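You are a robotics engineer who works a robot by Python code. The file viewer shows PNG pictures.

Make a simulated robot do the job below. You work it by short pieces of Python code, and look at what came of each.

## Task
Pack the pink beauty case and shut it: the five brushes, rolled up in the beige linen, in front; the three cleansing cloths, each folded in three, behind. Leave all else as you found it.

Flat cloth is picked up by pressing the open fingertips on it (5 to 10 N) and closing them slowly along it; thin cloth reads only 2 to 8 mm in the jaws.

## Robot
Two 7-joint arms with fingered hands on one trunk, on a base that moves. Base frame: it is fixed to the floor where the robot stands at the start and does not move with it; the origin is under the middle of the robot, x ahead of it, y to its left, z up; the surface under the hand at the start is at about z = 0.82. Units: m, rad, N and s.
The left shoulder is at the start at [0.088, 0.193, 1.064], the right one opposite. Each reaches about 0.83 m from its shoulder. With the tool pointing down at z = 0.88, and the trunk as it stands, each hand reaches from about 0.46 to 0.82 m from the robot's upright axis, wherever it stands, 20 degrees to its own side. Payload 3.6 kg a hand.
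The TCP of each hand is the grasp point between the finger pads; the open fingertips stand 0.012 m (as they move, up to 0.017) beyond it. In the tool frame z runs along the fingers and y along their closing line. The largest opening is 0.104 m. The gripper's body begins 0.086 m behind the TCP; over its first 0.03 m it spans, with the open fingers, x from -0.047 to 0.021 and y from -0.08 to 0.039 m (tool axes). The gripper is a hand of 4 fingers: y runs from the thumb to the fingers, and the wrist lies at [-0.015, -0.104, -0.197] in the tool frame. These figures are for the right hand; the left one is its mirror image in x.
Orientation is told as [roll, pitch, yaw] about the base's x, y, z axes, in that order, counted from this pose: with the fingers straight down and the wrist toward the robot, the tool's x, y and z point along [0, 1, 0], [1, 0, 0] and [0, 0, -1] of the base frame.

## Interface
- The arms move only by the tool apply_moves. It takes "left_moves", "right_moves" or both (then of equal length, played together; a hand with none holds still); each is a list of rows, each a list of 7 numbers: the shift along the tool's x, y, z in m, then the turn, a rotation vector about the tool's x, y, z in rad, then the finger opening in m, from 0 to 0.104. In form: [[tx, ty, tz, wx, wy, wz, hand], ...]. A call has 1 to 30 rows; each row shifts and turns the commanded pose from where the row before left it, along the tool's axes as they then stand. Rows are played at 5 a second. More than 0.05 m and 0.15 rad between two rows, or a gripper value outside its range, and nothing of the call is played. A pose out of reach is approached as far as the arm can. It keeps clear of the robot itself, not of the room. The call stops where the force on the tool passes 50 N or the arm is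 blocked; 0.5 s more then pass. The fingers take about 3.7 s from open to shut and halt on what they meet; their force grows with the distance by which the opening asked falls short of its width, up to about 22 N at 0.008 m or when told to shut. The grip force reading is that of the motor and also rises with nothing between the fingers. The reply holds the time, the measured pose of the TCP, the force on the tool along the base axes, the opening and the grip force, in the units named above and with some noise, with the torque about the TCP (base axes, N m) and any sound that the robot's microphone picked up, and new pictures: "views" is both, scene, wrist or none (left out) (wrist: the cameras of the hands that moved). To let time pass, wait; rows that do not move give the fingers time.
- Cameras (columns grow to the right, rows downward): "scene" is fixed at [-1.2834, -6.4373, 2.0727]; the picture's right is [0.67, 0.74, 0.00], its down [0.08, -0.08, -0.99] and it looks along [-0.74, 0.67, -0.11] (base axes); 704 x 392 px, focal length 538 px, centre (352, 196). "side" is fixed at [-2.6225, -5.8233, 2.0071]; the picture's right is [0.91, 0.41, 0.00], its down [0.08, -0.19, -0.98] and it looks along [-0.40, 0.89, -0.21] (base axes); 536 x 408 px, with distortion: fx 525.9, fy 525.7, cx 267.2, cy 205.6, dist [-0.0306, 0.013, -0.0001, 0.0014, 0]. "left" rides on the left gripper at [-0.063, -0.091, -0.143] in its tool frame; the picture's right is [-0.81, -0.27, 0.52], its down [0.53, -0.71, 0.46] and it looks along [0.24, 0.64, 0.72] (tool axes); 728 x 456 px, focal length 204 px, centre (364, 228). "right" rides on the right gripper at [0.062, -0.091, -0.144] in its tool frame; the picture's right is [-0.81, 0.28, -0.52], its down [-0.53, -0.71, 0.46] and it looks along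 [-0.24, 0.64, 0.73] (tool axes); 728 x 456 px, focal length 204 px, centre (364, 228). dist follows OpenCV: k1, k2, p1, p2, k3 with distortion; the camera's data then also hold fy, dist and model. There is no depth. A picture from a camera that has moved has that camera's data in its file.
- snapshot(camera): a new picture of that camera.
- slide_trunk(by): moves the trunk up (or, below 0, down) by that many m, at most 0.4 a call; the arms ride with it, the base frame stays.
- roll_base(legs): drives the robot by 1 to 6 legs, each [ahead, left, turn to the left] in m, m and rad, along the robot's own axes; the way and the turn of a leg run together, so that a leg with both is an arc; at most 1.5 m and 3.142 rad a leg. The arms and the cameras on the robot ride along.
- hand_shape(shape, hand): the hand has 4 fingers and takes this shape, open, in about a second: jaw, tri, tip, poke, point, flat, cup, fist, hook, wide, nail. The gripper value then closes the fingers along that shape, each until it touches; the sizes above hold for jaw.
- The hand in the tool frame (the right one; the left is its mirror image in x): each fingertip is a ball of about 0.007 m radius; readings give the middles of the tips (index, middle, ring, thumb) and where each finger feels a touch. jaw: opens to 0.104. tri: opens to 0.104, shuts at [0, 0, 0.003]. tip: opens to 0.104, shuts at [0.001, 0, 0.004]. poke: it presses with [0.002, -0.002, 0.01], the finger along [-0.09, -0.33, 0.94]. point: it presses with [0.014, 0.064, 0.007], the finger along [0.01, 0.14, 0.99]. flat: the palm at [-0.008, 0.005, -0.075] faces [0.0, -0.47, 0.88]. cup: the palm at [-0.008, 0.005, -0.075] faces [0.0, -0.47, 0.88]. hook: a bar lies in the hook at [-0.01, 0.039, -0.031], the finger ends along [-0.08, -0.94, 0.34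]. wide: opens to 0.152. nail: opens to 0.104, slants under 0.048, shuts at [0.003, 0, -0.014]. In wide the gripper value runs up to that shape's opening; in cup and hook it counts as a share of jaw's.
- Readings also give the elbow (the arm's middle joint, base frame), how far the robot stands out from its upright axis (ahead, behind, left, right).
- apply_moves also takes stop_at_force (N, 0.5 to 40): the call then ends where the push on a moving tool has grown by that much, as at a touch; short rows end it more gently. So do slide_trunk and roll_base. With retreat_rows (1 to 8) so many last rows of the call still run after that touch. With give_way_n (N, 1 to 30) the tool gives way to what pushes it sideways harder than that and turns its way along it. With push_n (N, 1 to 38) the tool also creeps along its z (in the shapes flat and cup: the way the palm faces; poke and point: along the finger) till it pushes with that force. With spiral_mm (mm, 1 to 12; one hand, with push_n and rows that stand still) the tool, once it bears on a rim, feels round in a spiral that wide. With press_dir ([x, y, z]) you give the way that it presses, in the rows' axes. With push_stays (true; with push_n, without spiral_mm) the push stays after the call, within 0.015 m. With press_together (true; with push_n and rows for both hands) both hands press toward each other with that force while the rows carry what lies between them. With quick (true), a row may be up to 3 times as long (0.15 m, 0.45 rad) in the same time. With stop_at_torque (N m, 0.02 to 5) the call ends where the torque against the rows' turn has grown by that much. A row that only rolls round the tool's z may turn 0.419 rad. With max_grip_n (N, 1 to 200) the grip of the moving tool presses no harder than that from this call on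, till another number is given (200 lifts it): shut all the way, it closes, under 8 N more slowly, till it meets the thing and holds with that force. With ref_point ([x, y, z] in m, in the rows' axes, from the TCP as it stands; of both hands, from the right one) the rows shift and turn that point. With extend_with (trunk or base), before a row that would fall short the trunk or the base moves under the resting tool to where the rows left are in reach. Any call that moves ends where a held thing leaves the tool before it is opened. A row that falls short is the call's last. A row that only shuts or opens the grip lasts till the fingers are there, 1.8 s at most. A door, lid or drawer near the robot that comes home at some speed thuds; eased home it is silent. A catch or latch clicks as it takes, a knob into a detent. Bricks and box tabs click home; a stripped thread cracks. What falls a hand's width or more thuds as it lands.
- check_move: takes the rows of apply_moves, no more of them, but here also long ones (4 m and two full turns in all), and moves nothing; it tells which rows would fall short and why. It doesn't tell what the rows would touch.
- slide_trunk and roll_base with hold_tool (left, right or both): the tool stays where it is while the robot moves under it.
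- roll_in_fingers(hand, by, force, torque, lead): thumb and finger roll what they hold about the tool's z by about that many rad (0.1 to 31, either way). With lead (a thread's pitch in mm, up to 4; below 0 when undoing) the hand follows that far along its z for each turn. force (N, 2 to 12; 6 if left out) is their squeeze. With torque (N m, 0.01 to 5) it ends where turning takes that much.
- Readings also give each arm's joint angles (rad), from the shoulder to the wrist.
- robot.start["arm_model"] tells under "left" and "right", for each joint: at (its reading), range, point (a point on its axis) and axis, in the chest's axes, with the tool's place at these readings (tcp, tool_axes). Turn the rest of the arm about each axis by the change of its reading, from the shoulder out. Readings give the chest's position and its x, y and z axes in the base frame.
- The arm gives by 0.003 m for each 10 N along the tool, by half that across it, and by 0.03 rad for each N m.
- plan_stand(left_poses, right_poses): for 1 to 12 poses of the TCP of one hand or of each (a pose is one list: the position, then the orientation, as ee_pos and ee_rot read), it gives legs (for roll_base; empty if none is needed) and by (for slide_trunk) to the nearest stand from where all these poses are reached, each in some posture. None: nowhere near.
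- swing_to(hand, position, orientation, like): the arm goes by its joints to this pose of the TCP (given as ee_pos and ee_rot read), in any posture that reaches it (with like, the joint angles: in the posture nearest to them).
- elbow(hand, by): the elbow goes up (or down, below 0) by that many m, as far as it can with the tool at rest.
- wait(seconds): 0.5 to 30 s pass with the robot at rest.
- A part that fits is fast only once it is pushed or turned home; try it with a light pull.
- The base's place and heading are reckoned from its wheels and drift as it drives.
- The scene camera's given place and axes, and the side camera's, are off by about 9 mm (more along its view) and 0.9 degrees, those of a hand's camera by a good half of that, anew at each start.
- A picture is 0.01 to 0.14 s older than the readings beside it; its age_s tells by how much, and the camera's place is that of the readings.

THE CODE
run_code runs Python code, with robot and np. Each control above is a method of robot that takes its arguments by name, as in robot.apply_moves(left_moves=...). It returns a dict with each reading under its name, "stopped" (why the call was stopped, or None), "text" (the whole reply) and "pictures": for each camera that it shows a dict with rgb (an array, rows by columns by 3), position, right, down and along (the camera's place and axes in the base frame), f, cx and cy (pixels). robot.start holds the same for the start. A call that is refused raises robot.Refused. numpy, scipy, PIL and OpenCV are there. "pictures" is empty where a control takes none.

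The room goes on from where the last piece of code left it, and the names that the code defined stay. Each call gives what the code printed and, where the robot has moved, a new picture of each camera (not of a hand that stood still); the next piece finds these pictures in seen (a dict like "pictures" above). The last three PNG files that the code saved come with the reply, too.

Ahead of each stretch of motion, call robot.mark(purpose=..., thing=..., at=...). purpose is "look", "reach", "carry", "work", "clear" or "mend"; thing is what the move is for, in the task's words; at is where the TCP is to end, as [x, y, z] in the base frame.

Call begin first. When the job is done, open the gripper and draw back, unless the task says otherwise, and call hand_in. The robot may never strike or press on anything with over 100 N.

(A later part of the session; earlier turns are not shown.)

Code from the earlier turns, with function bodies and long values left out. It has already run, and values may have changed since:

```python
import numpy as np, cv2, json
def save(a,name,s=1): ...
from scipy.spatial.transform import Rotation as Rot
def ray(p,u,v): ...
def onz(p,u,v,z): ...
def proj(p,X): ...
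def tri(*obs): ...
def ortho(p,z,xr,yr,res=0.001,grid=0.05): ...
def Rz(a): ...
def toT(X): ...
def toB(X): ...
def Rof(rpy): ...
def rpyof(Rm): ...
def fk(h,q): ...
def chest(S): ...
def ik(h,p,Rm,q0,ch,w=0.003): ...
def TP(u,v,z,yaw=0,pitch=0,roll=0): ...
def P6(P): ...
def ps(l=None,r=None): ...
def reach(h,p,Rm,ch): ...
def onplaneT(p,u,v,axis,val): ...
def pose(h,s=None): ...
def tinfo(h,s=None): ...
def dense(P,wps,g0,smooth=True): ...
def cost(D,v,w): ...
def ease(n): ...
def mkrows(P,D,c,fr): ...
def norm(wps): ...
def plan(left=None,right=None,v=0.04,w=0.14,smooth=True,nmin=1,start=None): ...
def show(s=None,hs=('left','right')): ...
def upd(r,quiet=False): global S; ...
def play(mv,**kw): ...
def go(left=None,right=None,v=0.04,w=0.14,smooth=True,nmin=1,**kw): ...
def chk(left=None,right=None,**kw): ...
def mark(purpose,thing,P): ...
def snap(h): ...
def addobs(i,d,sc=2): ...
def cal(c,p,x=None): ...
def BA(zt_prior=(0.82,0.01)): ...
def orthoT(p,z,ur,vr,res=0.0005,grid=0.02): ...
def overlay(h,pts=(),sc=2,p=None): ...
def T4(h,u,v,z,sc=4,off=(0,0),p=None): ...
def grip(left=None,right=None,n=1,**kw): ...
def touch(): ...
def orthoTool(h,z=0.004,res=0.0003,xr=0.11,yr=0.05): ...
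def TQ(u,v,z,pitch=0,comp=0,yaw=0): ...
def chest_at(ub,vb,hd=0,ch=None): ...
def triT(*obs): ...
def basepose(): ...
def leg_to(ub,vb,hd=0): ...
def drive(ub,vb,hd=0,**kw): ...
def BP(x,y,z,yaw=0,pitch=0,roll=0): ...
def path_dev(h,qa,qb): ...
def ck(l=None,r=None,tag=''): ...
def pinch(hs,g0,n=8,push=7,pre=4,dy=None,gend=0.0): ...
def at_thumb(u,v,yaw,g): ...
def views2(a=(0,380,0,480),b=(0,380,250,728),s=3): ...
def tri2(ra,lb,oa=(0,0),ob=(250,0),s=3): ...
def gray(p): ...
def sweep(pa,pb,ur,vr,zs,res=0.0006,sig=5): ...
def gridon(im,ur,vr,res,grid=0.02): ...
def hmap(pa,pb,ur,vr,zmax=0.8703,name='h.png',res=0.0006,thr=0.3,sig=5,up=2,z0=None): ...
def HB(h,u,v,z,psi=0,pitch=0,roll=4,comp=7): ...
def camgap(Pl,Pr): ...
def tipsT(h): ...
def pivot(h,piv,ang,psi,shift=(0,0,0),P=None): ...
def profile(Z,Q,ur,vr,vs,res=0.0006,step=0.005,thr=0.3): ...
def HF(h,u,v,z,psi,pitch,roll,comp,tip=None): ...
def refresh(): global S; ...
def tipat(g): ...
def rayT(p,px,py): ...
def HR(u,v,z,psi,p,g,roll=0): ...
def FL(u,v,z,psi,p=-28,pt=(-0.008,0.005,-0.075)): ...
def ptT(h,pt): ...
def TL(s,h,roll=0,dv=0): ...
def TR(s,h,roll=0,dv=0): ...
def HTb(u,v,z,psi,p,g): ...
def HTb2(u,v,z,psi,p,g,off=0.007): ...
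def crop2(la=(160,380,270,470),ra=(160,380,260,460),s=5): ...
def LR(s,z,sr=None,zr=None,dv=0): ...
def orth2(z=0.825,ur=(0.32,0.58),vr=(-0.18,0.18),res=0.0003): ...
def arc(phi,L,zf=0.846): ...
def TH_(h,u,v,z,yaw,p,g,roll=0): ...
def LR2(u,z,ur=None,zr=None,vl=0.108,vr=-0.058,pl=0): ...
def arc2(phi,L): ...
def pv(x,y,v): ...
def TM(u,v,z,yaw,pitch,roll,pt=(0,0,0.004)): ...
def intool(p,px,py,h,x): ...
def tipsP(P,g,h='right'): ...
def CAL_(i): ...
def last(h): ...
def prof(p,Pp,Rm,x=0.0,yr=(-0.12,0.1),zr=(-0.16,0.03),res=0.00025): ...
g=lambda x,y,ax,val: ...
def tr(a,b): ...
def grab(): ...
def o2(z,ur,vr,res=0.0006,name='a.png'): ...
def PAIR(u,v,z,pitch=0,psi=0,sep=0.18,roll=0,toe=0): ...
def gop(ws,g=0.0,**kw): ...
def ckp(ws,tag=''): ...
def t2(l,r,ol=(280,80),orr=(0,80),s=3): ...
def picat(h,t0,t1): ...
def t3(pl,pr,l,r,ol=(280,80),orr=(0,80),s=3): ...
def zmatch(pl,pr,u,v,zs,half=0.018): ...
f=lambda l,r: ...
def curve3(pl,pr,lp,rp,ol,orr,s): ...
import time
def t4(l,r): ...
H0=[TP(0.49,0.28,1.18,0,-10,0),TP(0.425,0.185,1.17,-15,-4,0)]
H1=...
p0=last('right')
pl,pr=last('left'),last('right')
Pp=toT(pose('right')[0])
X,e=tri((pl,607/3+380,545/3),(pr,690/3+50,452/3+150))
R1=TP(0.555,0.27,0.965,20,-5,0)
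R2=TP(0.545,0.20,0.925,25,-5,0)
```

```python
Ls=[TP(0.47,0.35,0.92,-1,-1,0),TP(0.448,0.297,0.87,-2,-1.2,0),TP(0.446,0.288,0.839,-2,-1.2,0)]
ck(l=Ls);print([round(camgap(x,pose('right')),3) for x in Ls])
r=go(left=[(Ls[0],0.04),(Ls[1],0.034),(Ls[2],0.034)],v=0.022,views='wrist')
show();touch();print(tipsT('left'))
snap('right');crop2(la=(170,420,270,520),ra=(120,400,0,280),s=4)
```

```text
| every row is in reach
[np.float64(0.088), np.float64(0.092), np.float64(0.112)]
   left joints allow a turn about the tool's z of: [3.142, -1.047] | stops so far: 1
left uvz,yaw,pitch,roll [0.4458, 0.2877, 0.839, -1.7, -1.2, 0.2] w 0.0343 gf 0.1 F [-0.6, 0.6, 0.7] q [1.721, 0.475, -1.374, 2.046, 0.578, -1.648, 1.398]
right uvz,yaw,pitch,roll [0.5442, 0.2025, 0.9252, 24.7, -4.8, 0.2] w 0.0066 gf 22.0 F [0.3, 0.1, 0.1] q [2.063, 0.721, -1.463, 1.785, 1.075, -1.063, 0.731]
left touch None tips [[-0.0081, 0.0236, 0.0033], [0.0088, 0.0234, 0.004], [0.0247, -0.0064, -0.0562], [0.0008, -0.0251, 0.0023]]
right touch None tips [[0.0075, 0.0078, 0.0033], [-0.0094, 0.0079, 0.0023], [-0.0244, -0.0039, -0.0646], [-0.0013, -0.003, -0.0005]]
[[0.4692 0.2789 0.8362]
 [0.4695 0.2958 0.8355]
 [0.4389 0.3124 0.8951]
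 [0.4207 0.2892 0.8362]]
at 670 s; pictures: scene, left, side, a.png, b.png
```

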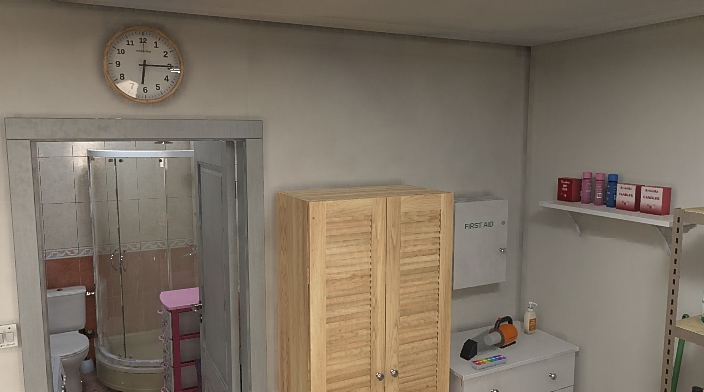

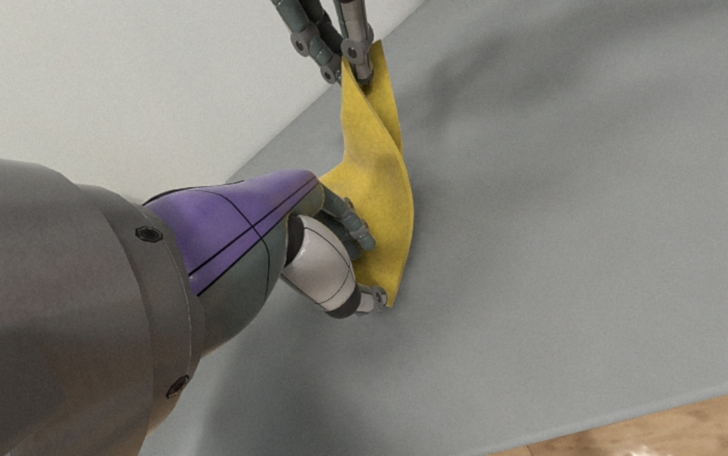

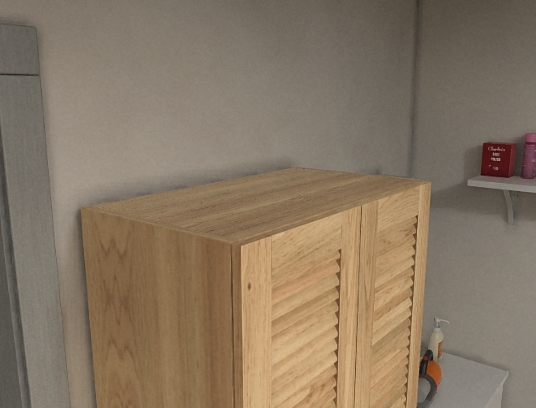

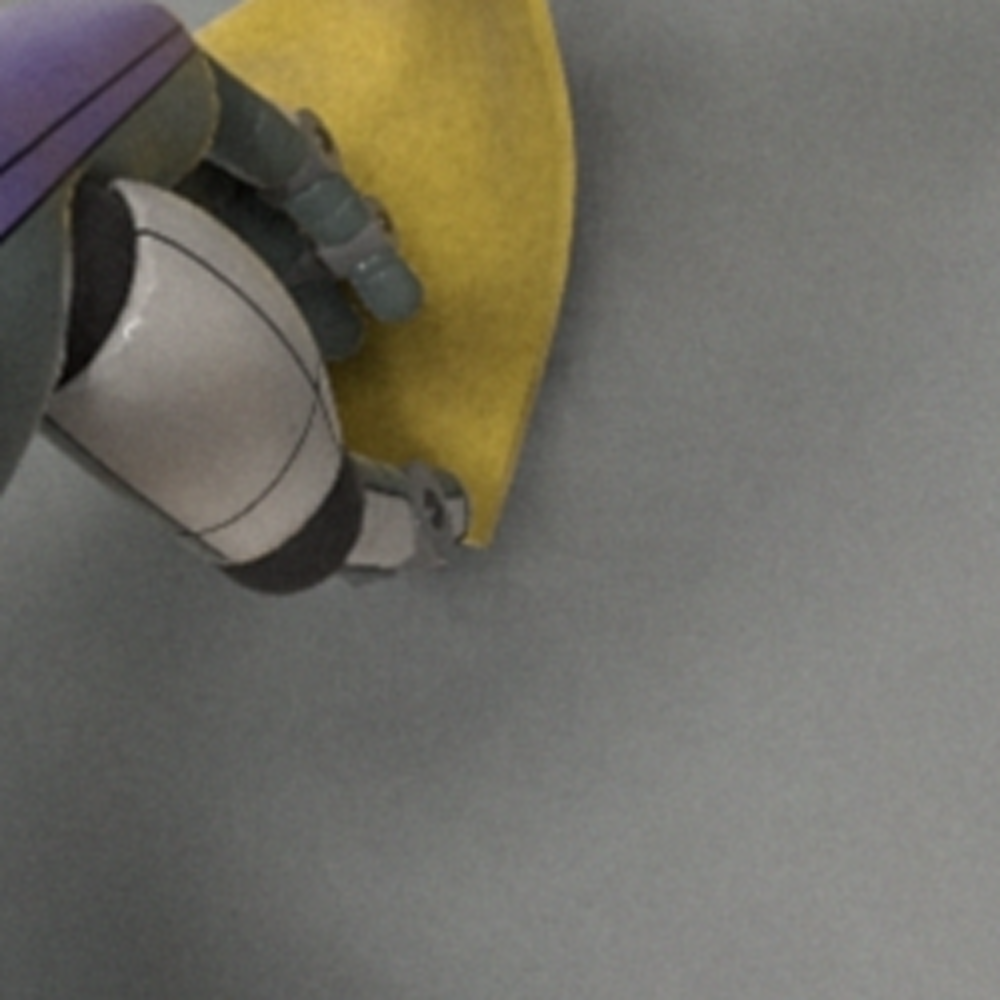

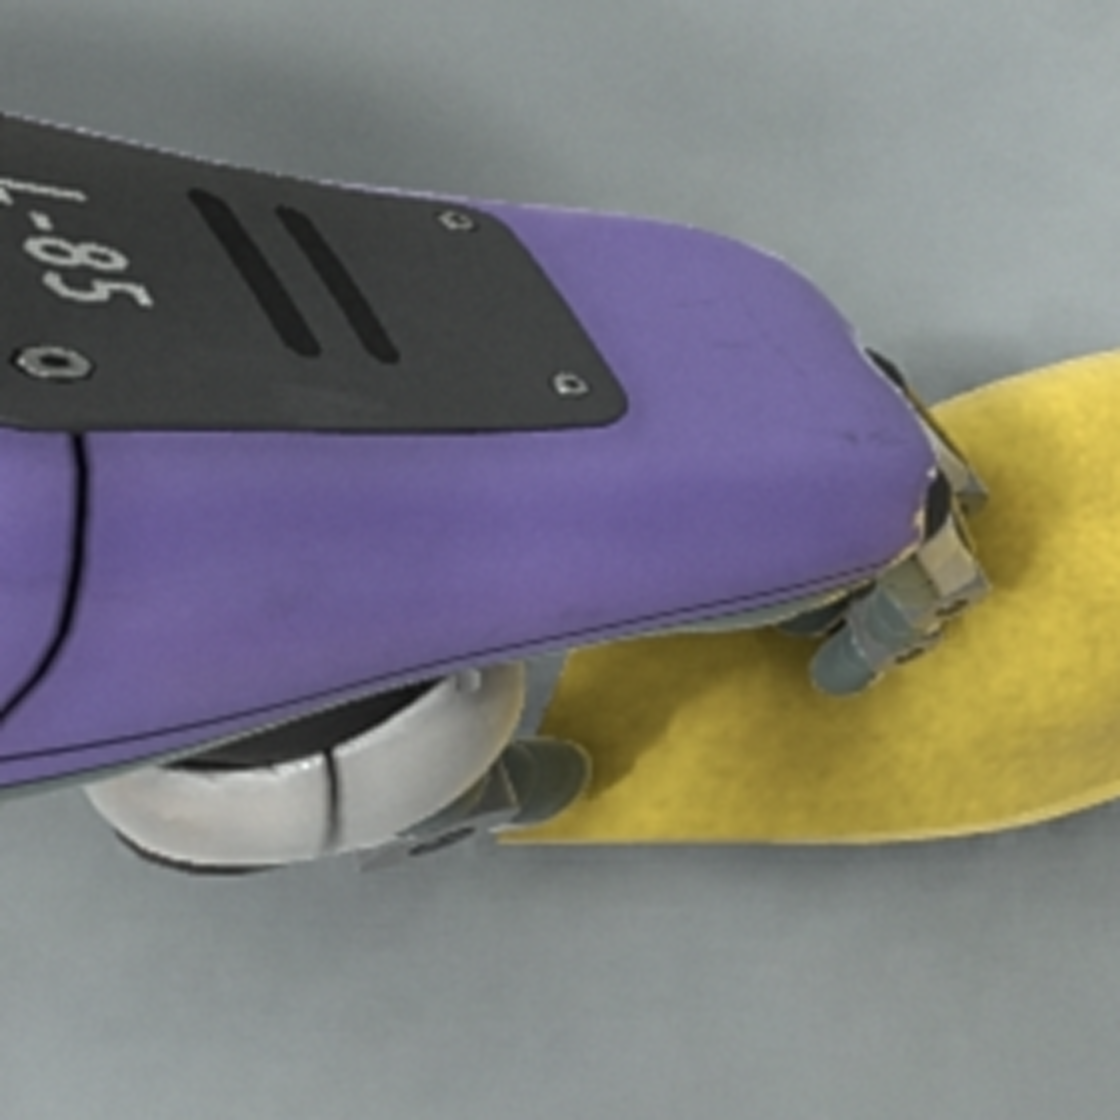

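```python
r=go(left=[(TP(0.448,0.2865,0.836,-2,-1.2,0),0.034)],nmin=2)
r=pinch(('left',),0.034,n=7,push=6.5,pre=3)
show();touch();print(tipsT('left'))
snap('right');crop2(la=(170,420,270,520),ra=(120,400,0,280),s=4)
```

```text
left joints allow a turn about the tool's z of: [3.142, -1.047] | stops so far: 1
   left joints allow a turn about the tool's z of: [3.142, -1.222] | stops so far: 1
left uvz,yaw,pitch,roll [0.4489, 0.2864, 0.8334, -2.2, -1.4, -0.3] w 0.007 gf 21.9 F [-0.1, 0.3, 6.6] q [1.707, 0.478, -1.375, 2.032, 0.564, -1.618, 1.388]
right uvz,yaw,pitch,roll [0.5441, 0.2024, 0.9252, 24.7, -4.8, 0.2] w 0.0066 gf 21.8 F [0.1, -0.1, 0.1] q [2.063, 0.721, -1.463, 1.785, 1.075, -1.063, 0.731]
left touch None tips [[-0.0078, 0.0114, 0.0031], [0.0091, 0.0087, 0.0035], [0.0259, -0.0045, -0.0658], [-0.001, -0.0052, 0.0006]]
right touch None tips [[0.0075, 0.0078, 0.0033], [-0.0094, 0.0079, 0.0023], [-0.0244, -0.0039, -0.0646], [-0.0013, -0.003, -0.0005]]
[[0.46   0.2782 0.8306]
 [0.458  0.2952 0.8301]
 [0.4438 0.3129 0.8989]
 [0.4437 0.2856 0.8327]]
at 675 s; pictures: scene, left, side, a.png, b.png
```

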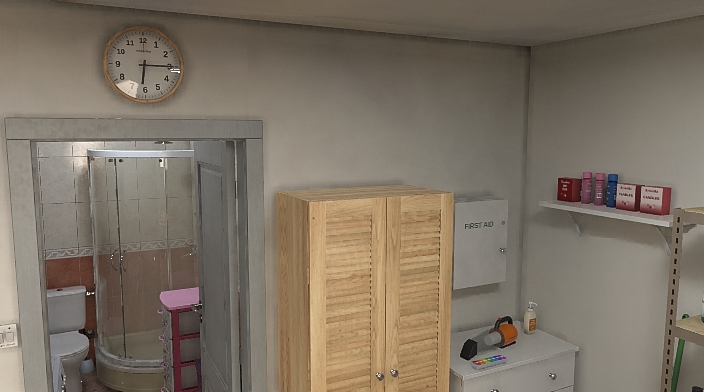

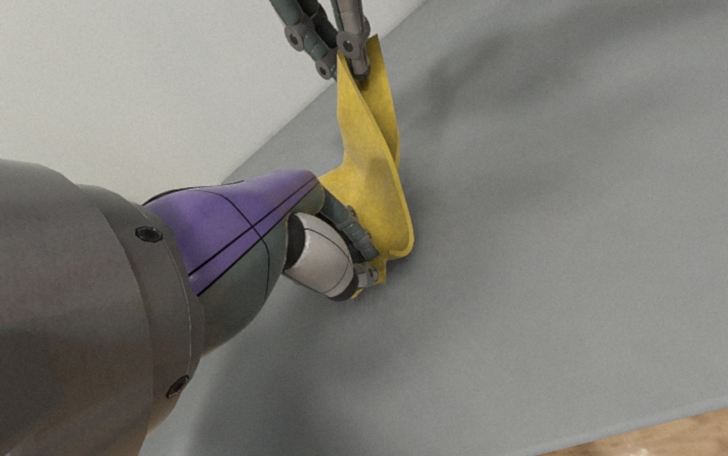

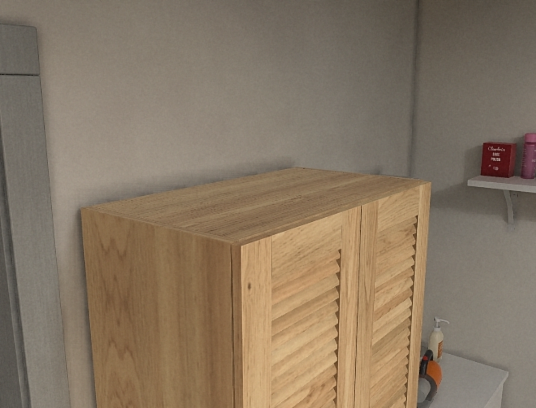

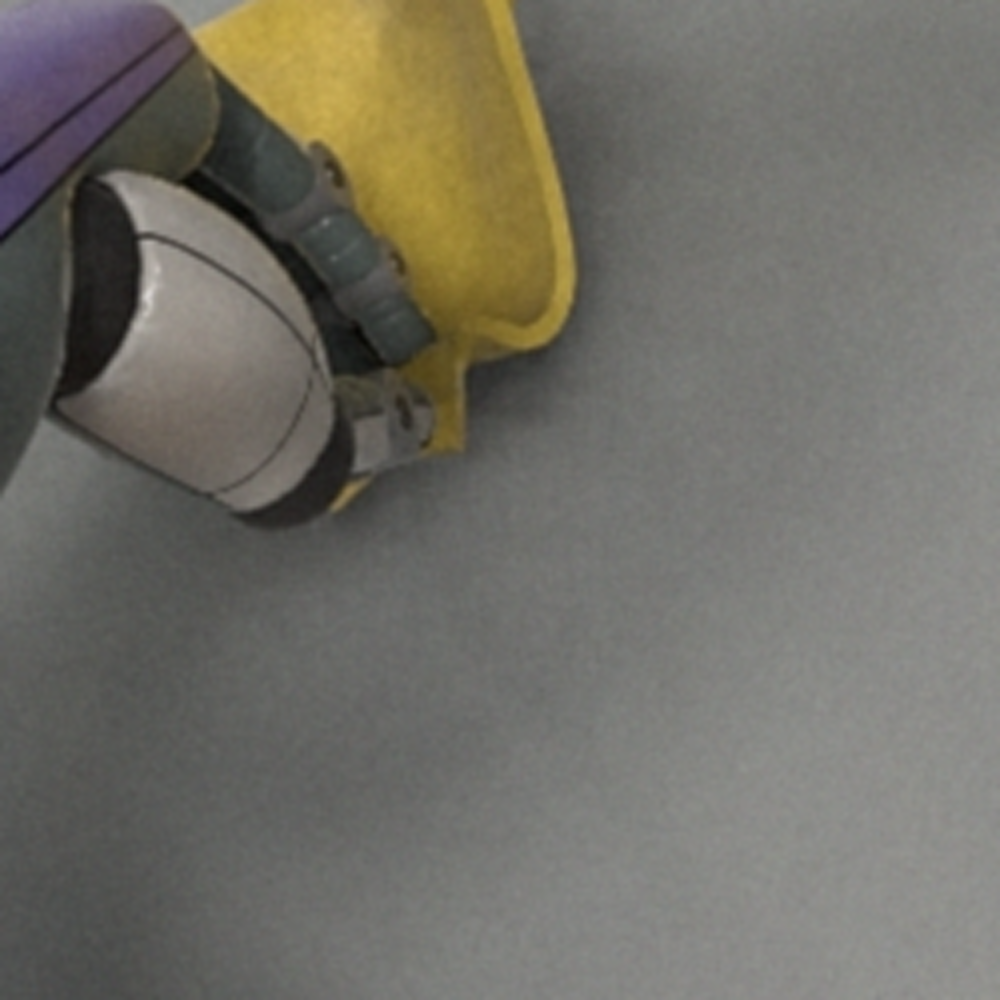

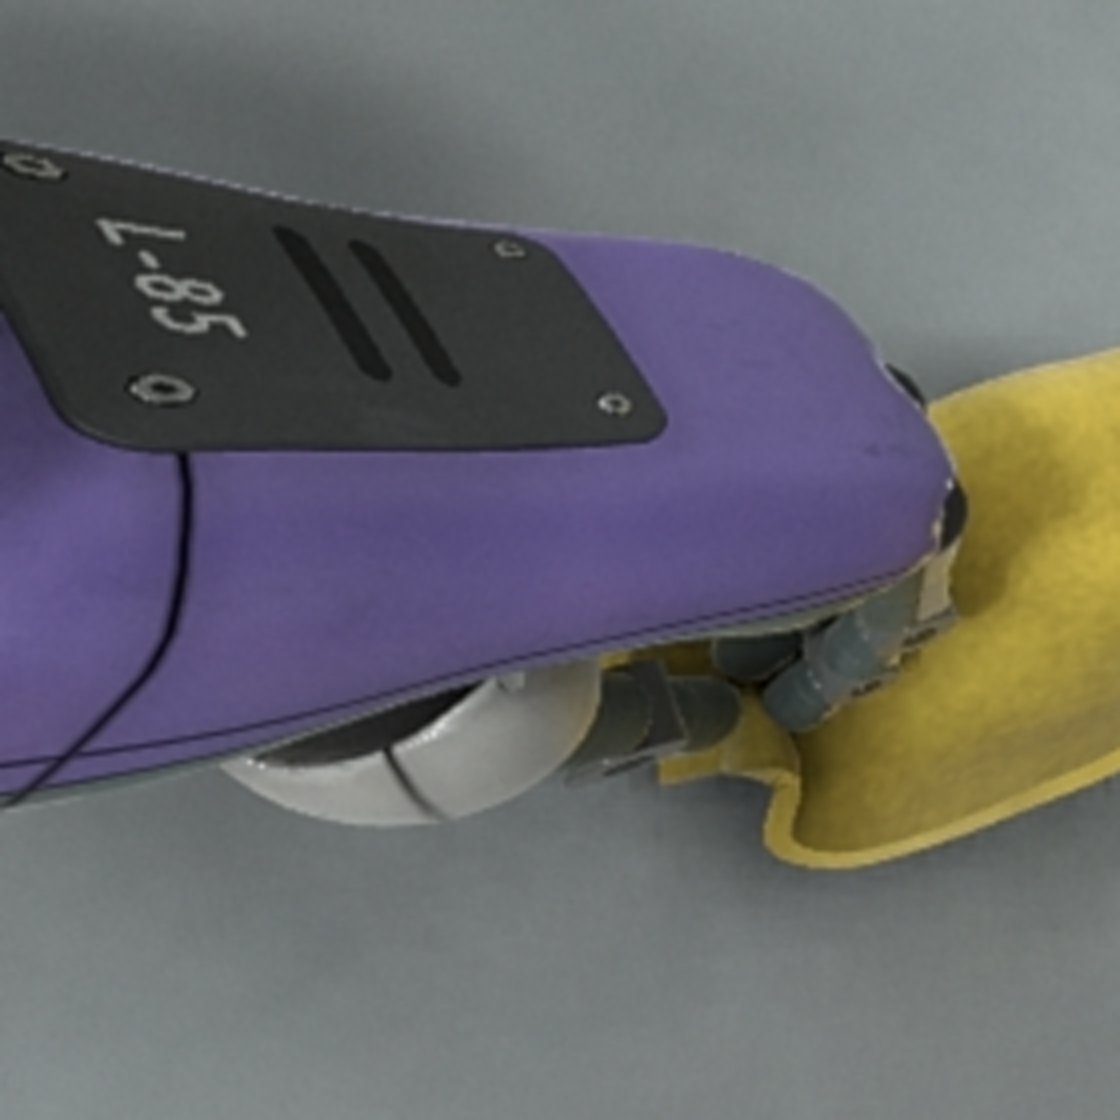

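```python
Ls=[TP(0.455,0.305,0.875,-6,-2,0),TP(0.49,0.345,0.945,-14,-5,0),TP(0.57,0.376,1.04,-20,-12,0),TP(0.65,0.383,1.115,-22,-20,0)]
Rs=[TP(0.55,0.193,0.935,22,-5,0),TP(0.57,0.183,0.975,17,-7,0),TP(0.605,0.177,1.045,12,-12,0),TP(0.65,0.177,1.115,10,-20,0)]
ck(l=Ls,r=Rs)
mv=plan([(x,0) for x in Ls],[(x,0) for x in Rs],v=0.025)
def simu(mv):
    Ps={h:pose(h) for h in('left','right')};out=[]
    for a,b in zip(mv['left_moves'],mv['right_moves']):
        for h,row in(('left',a),('right',b)):
            P,Rm=Ps[h];Ps[h]=(P+Rm@row[:3],Rm@Rot.from_rotvec(row[3:6]).as_matrix())
        out.append((round(np.linalg.norm(Ps['left'][0]-Ps['right'][0]),3),round(camgap(Ps['left'],Ps['right']),3)))
    return [tuple(map(float,x)) for x in out]
o=simu(mv);print(o)
if max(x[0] for x in o)<0.21 and min(x[1] for x in o)>0.05:
    mark('work','yellow cleansing cloth',Ls[-1])
    r=play(mv,views='wrist');show();time.sleep(1.5);snap('left');snap('right')
    crop2(la=(80,456,280,728),ra=(80,456,0,448),s=3)
```

```text
| every row is in reach
[(0.159, 0.113), (0.164, 0.112), (0.171, 0.115), (0.178, 0.12), (0.185, 0.126), (0.191, 0.132), (0.195, 0.137), (0.198, 0.141), (0.201, 0.145), (0.203, 0.148), (0.205, 0.15), (0.205, 0.152), (0.205, 0.154), (0.205, 0.156), (0.206, 0.158), (0.206, 0.16), (0.206, 0.16)]
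STOPPED: stopped in row 11 (left hand): the held thing left the tool; the commanded pose is now the measured one
   left joints allow a turn about the tool's z of: [2.094, -2.618] | right joints allow a turn about the tool's z of: [1.92, -1.571] | stops so far: 1 | stopped in row 11 (left hand): the held thing left the tool; the commanded pose is now the measured one
left uvz,yaw,pitch,roll [0.5517, 0.3714, 1.0173, -19.0, -10.2, -0.1] w 0.0 gf 3.7 F [-0.7, 0.0, -0.1] q [1.963, 0.705, -1.093, 1.829, 0.993, -1.333, 0.717]
right uvz,yaw,pitch,roll [0.6062, 0.1773, 1.0462, 12.2, -12.2, -0.1] w 0.0066 gf 22.5 F [0.3, 0.1, 0.2] q [2.217, 0.646, -1.368, 1.595, 1.059, -1.19, 0.789]
at 679 s; pictures: scene, right, left, side, a.png, b.png
```

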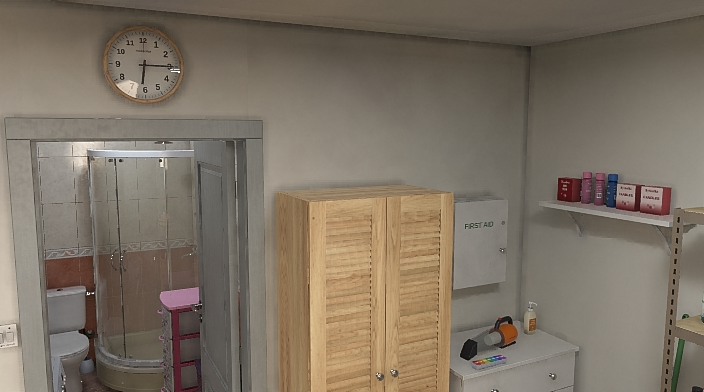

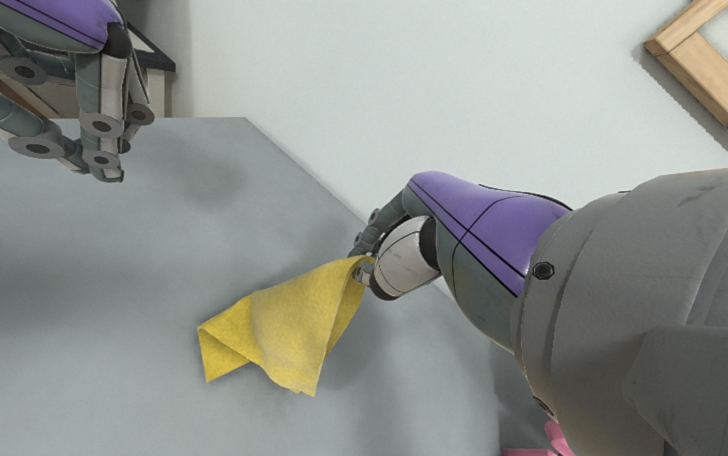

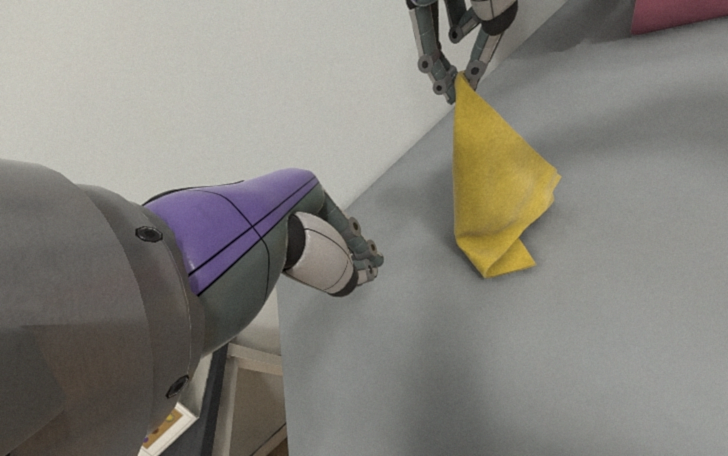

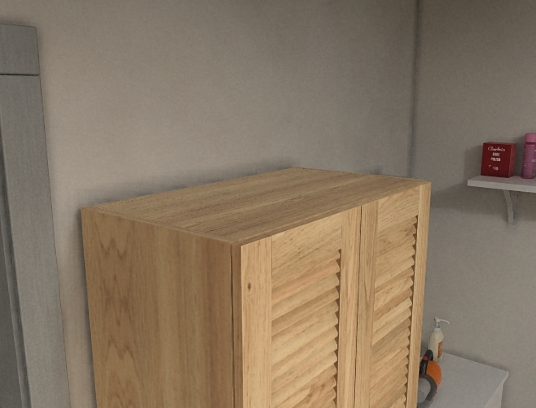

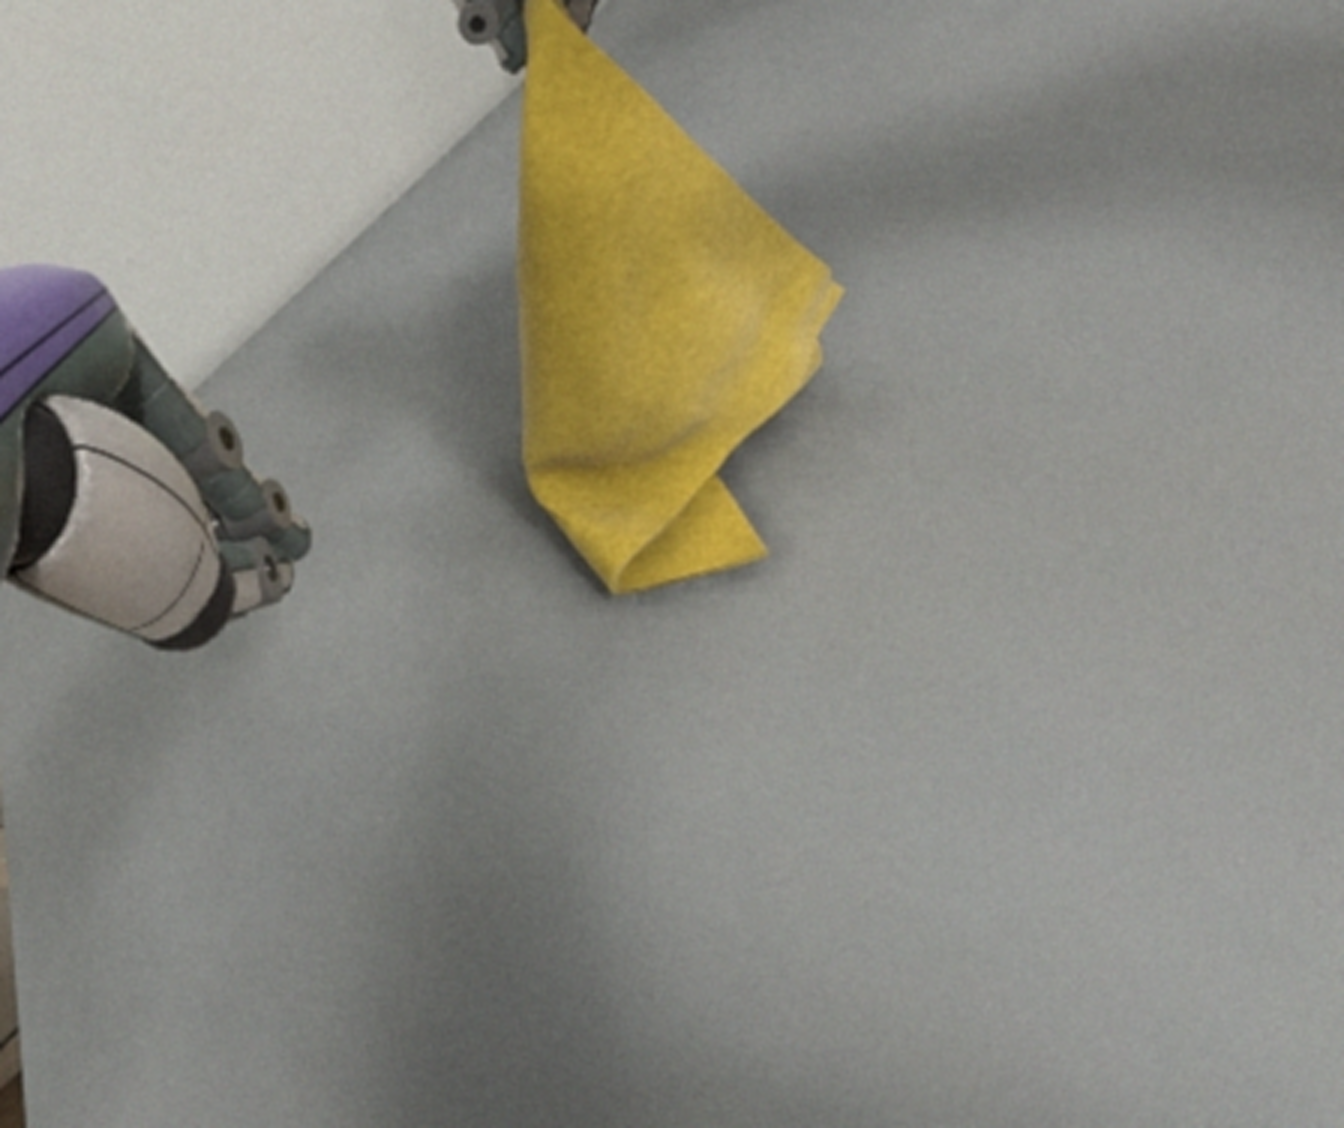

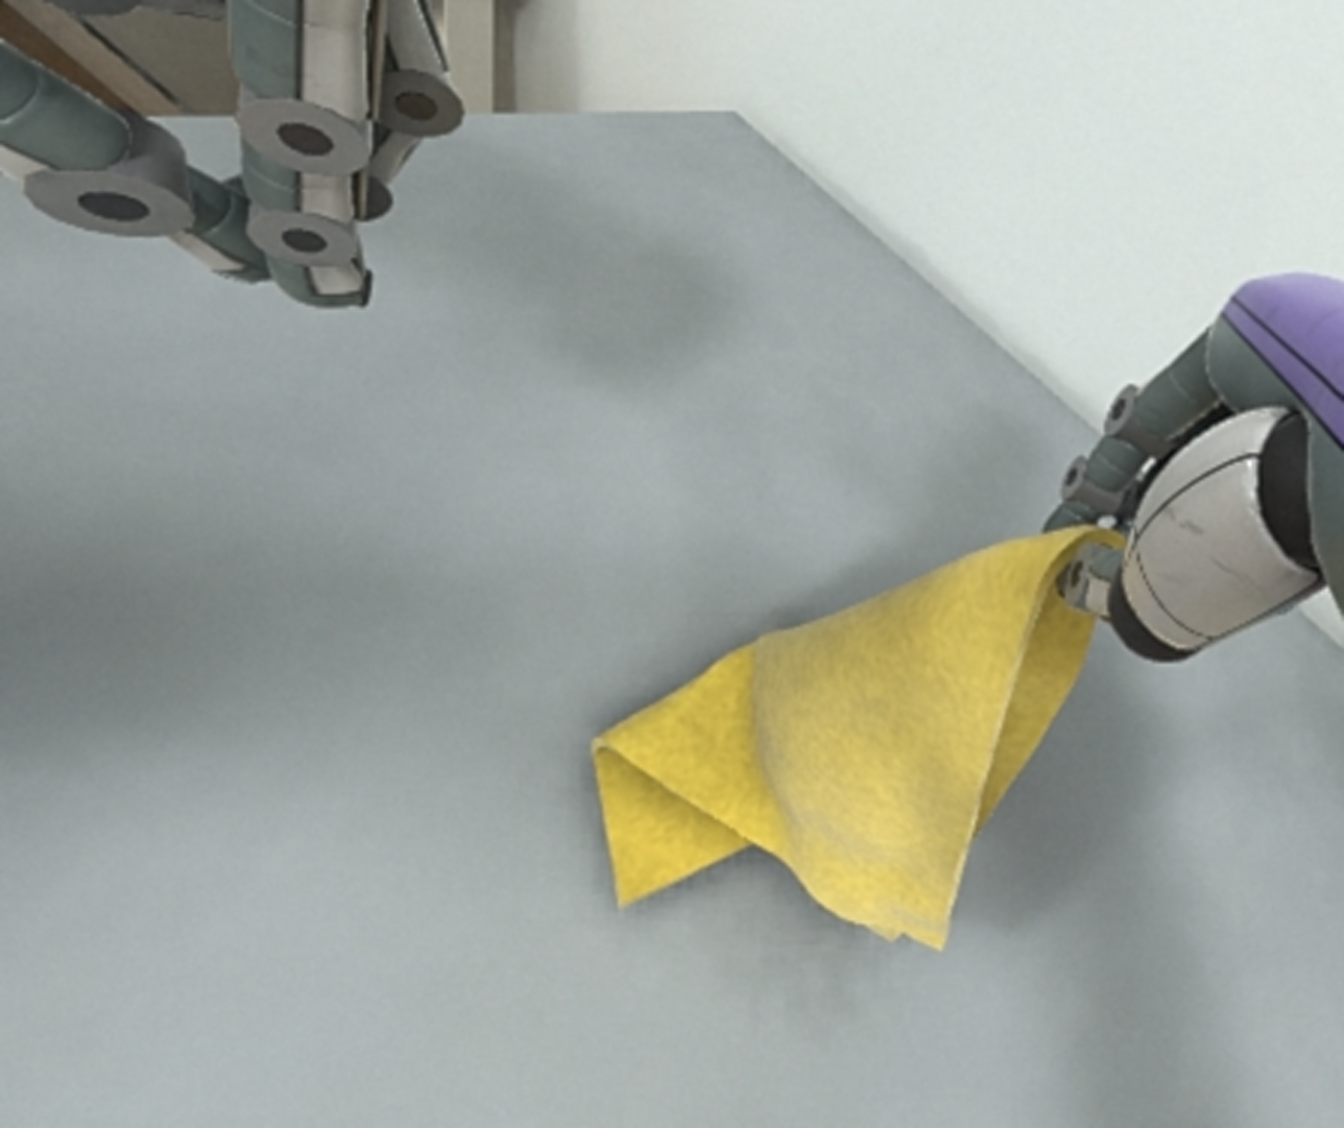

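```python
print('C2',t2((843,290),(943,948)),'bump',t2((822,358),(893,940)),'C3',t2((769,553),(621,908)),'fold',t2((615,594),(594,742)),'knee',t2((528,468),(757,640)))
o2(0.84,(0.44,0.72),(0.04,0.36),0.0004,'c.png')
crop2(la=(130,290,440,600),ra=(300,420,220,380),s=7)
```

```text
C2 ([0.5635, 0.1051, 0.8688], 0.0006) bump ([0.5656, 0.1154, 0.8324], 0.0006) C3 ([0.5258, 0.2158, 0.8266], 0.0005) fold ([0.56, 0.2703, 0.826], 0.0006) knee ([0.6176, 0.2492, 0.8621], 0.0006)
at 679 s; pictures: c.png, a.png, b.png
```

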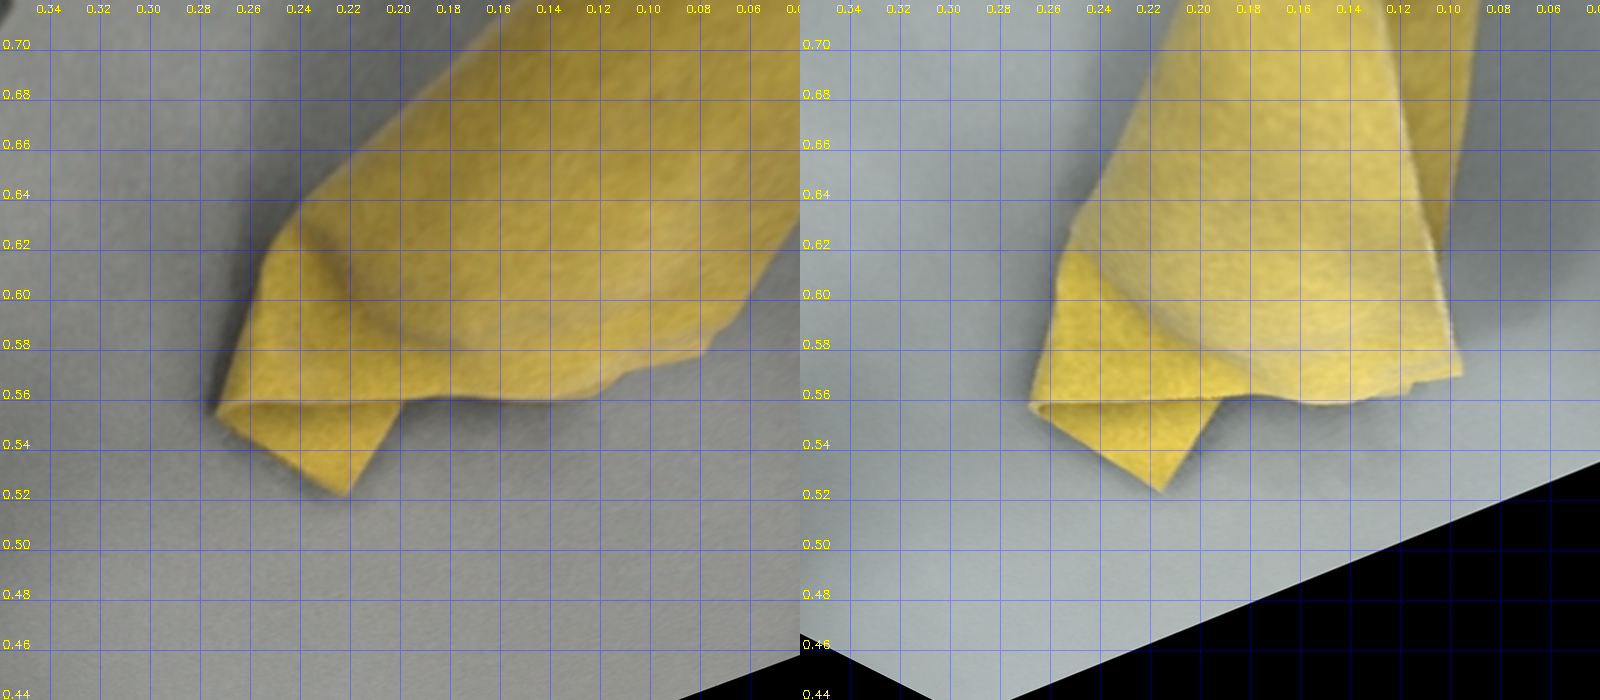

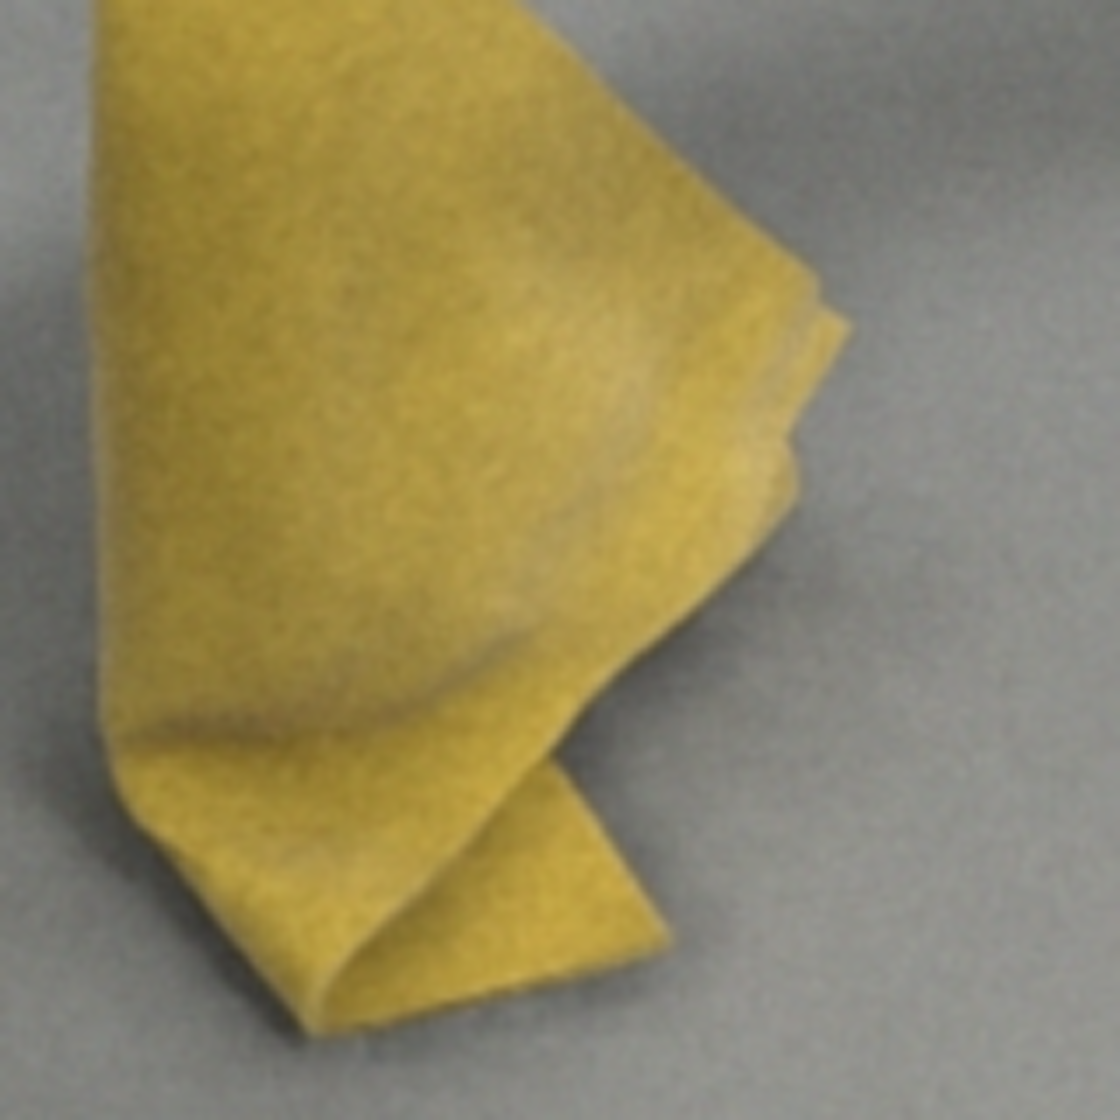

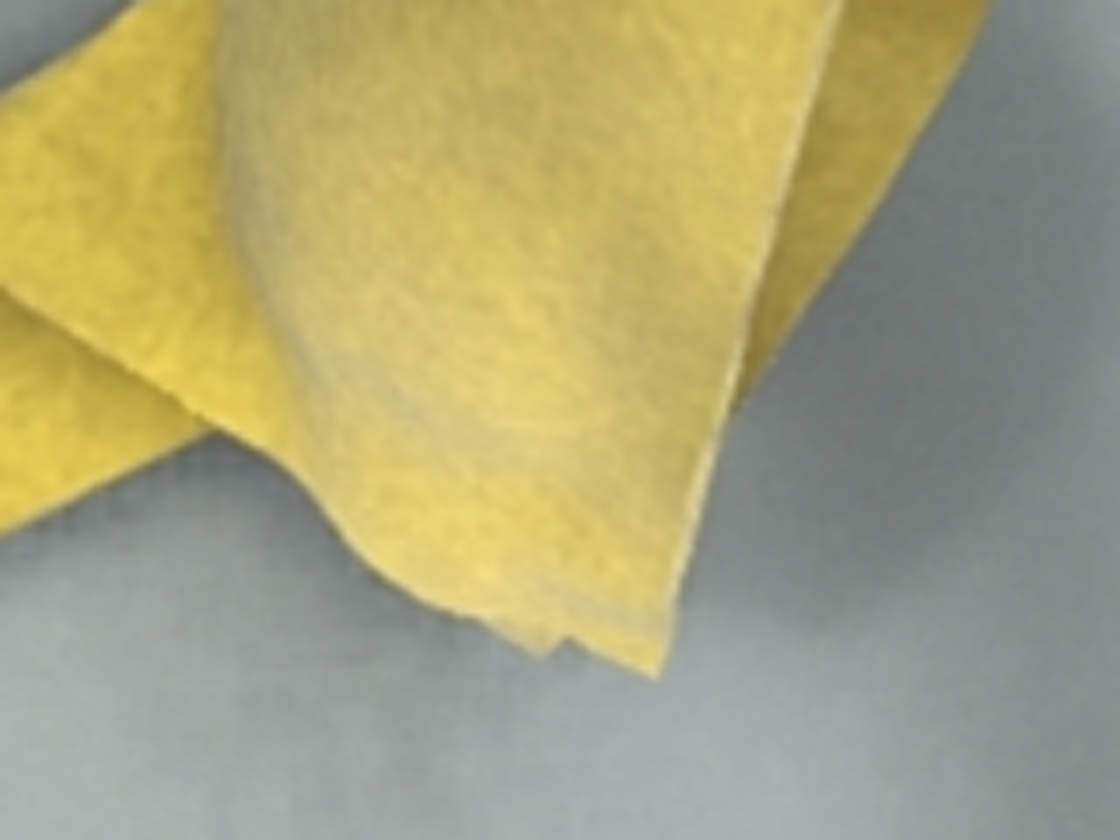

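```python
Ra=[TP(0.57,0.2,1.05,12,-9,0),TP(0.53,0.218,1.045,12,-6,0)]
Rb=[TP(0.553,0.203,1.024,13,-6,0),TP(0.588,0.15,0.975,18,-6,0),TP(0.603,0.06,0.93,22,-5,0)]
Lx=TP(0.50,0.33,0.95,-10,-4,0)
mark('mend','yellow cleansing cloth',Rb[-1])
print([round(camgap(pose('left'),x),3) for x in Ra+Rb],camgap(Lx,Rb[-1]))
r=go(right=[(x,0) for x in Ra],v=0.02)
mv=plan([(TP(0.53,0.365,0.99,-15,-7,0),0.03),(Lx,0.05)],[(x,0) for x in Rb],v=0.016);print(min(x[1] for x in simu(mv)))
r=play(mv,views='wrist');show()
o2(0.828,(0.42,0.70),(0.0,0.32),0.0004,'c.png')
crop2(la=(80,400,380,728),ra=(130,430,50,400),s=3)
```

```text
[np.float64(0.12), np.float64(0.1), np.float64(0.112), np.float64(0.182), np.float64(0.288)] 0.22805668798520726
   right joints allow a turn about the tool's z of: [2.269, -2.269] | stops so far: 1
0.1
   left joints allow a turn about the tool's z of: [3.491, -2.269] | right joints allow a turn about the tool's z of: [2.269, -1.222] | stops so far: 1
left uvz,yaw,pitch,roll [0.4997, 0.3304, 0.9503, -10.2, -4.0, 0.0] w 0.0491 gf 0.0 F [-1.1, 0.4, 0.1] q [1.902, 0.604, -1.178, 1.979, 0.848, -1.548, 1.056]
right uvz,yaw,pitch,roll [0.6041, 0.0601, 0.9301, 21.7, -5.2, -0.2] w 0.0066 gf 22.0 F [0.1, 0.4, 0.3] q [2.019, 0.874, -1.36, 1.487, 1.309, -0.97, 0.26]
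at 685 s; pictures: scene, right, left, side, c.png, a.png, b.png
```

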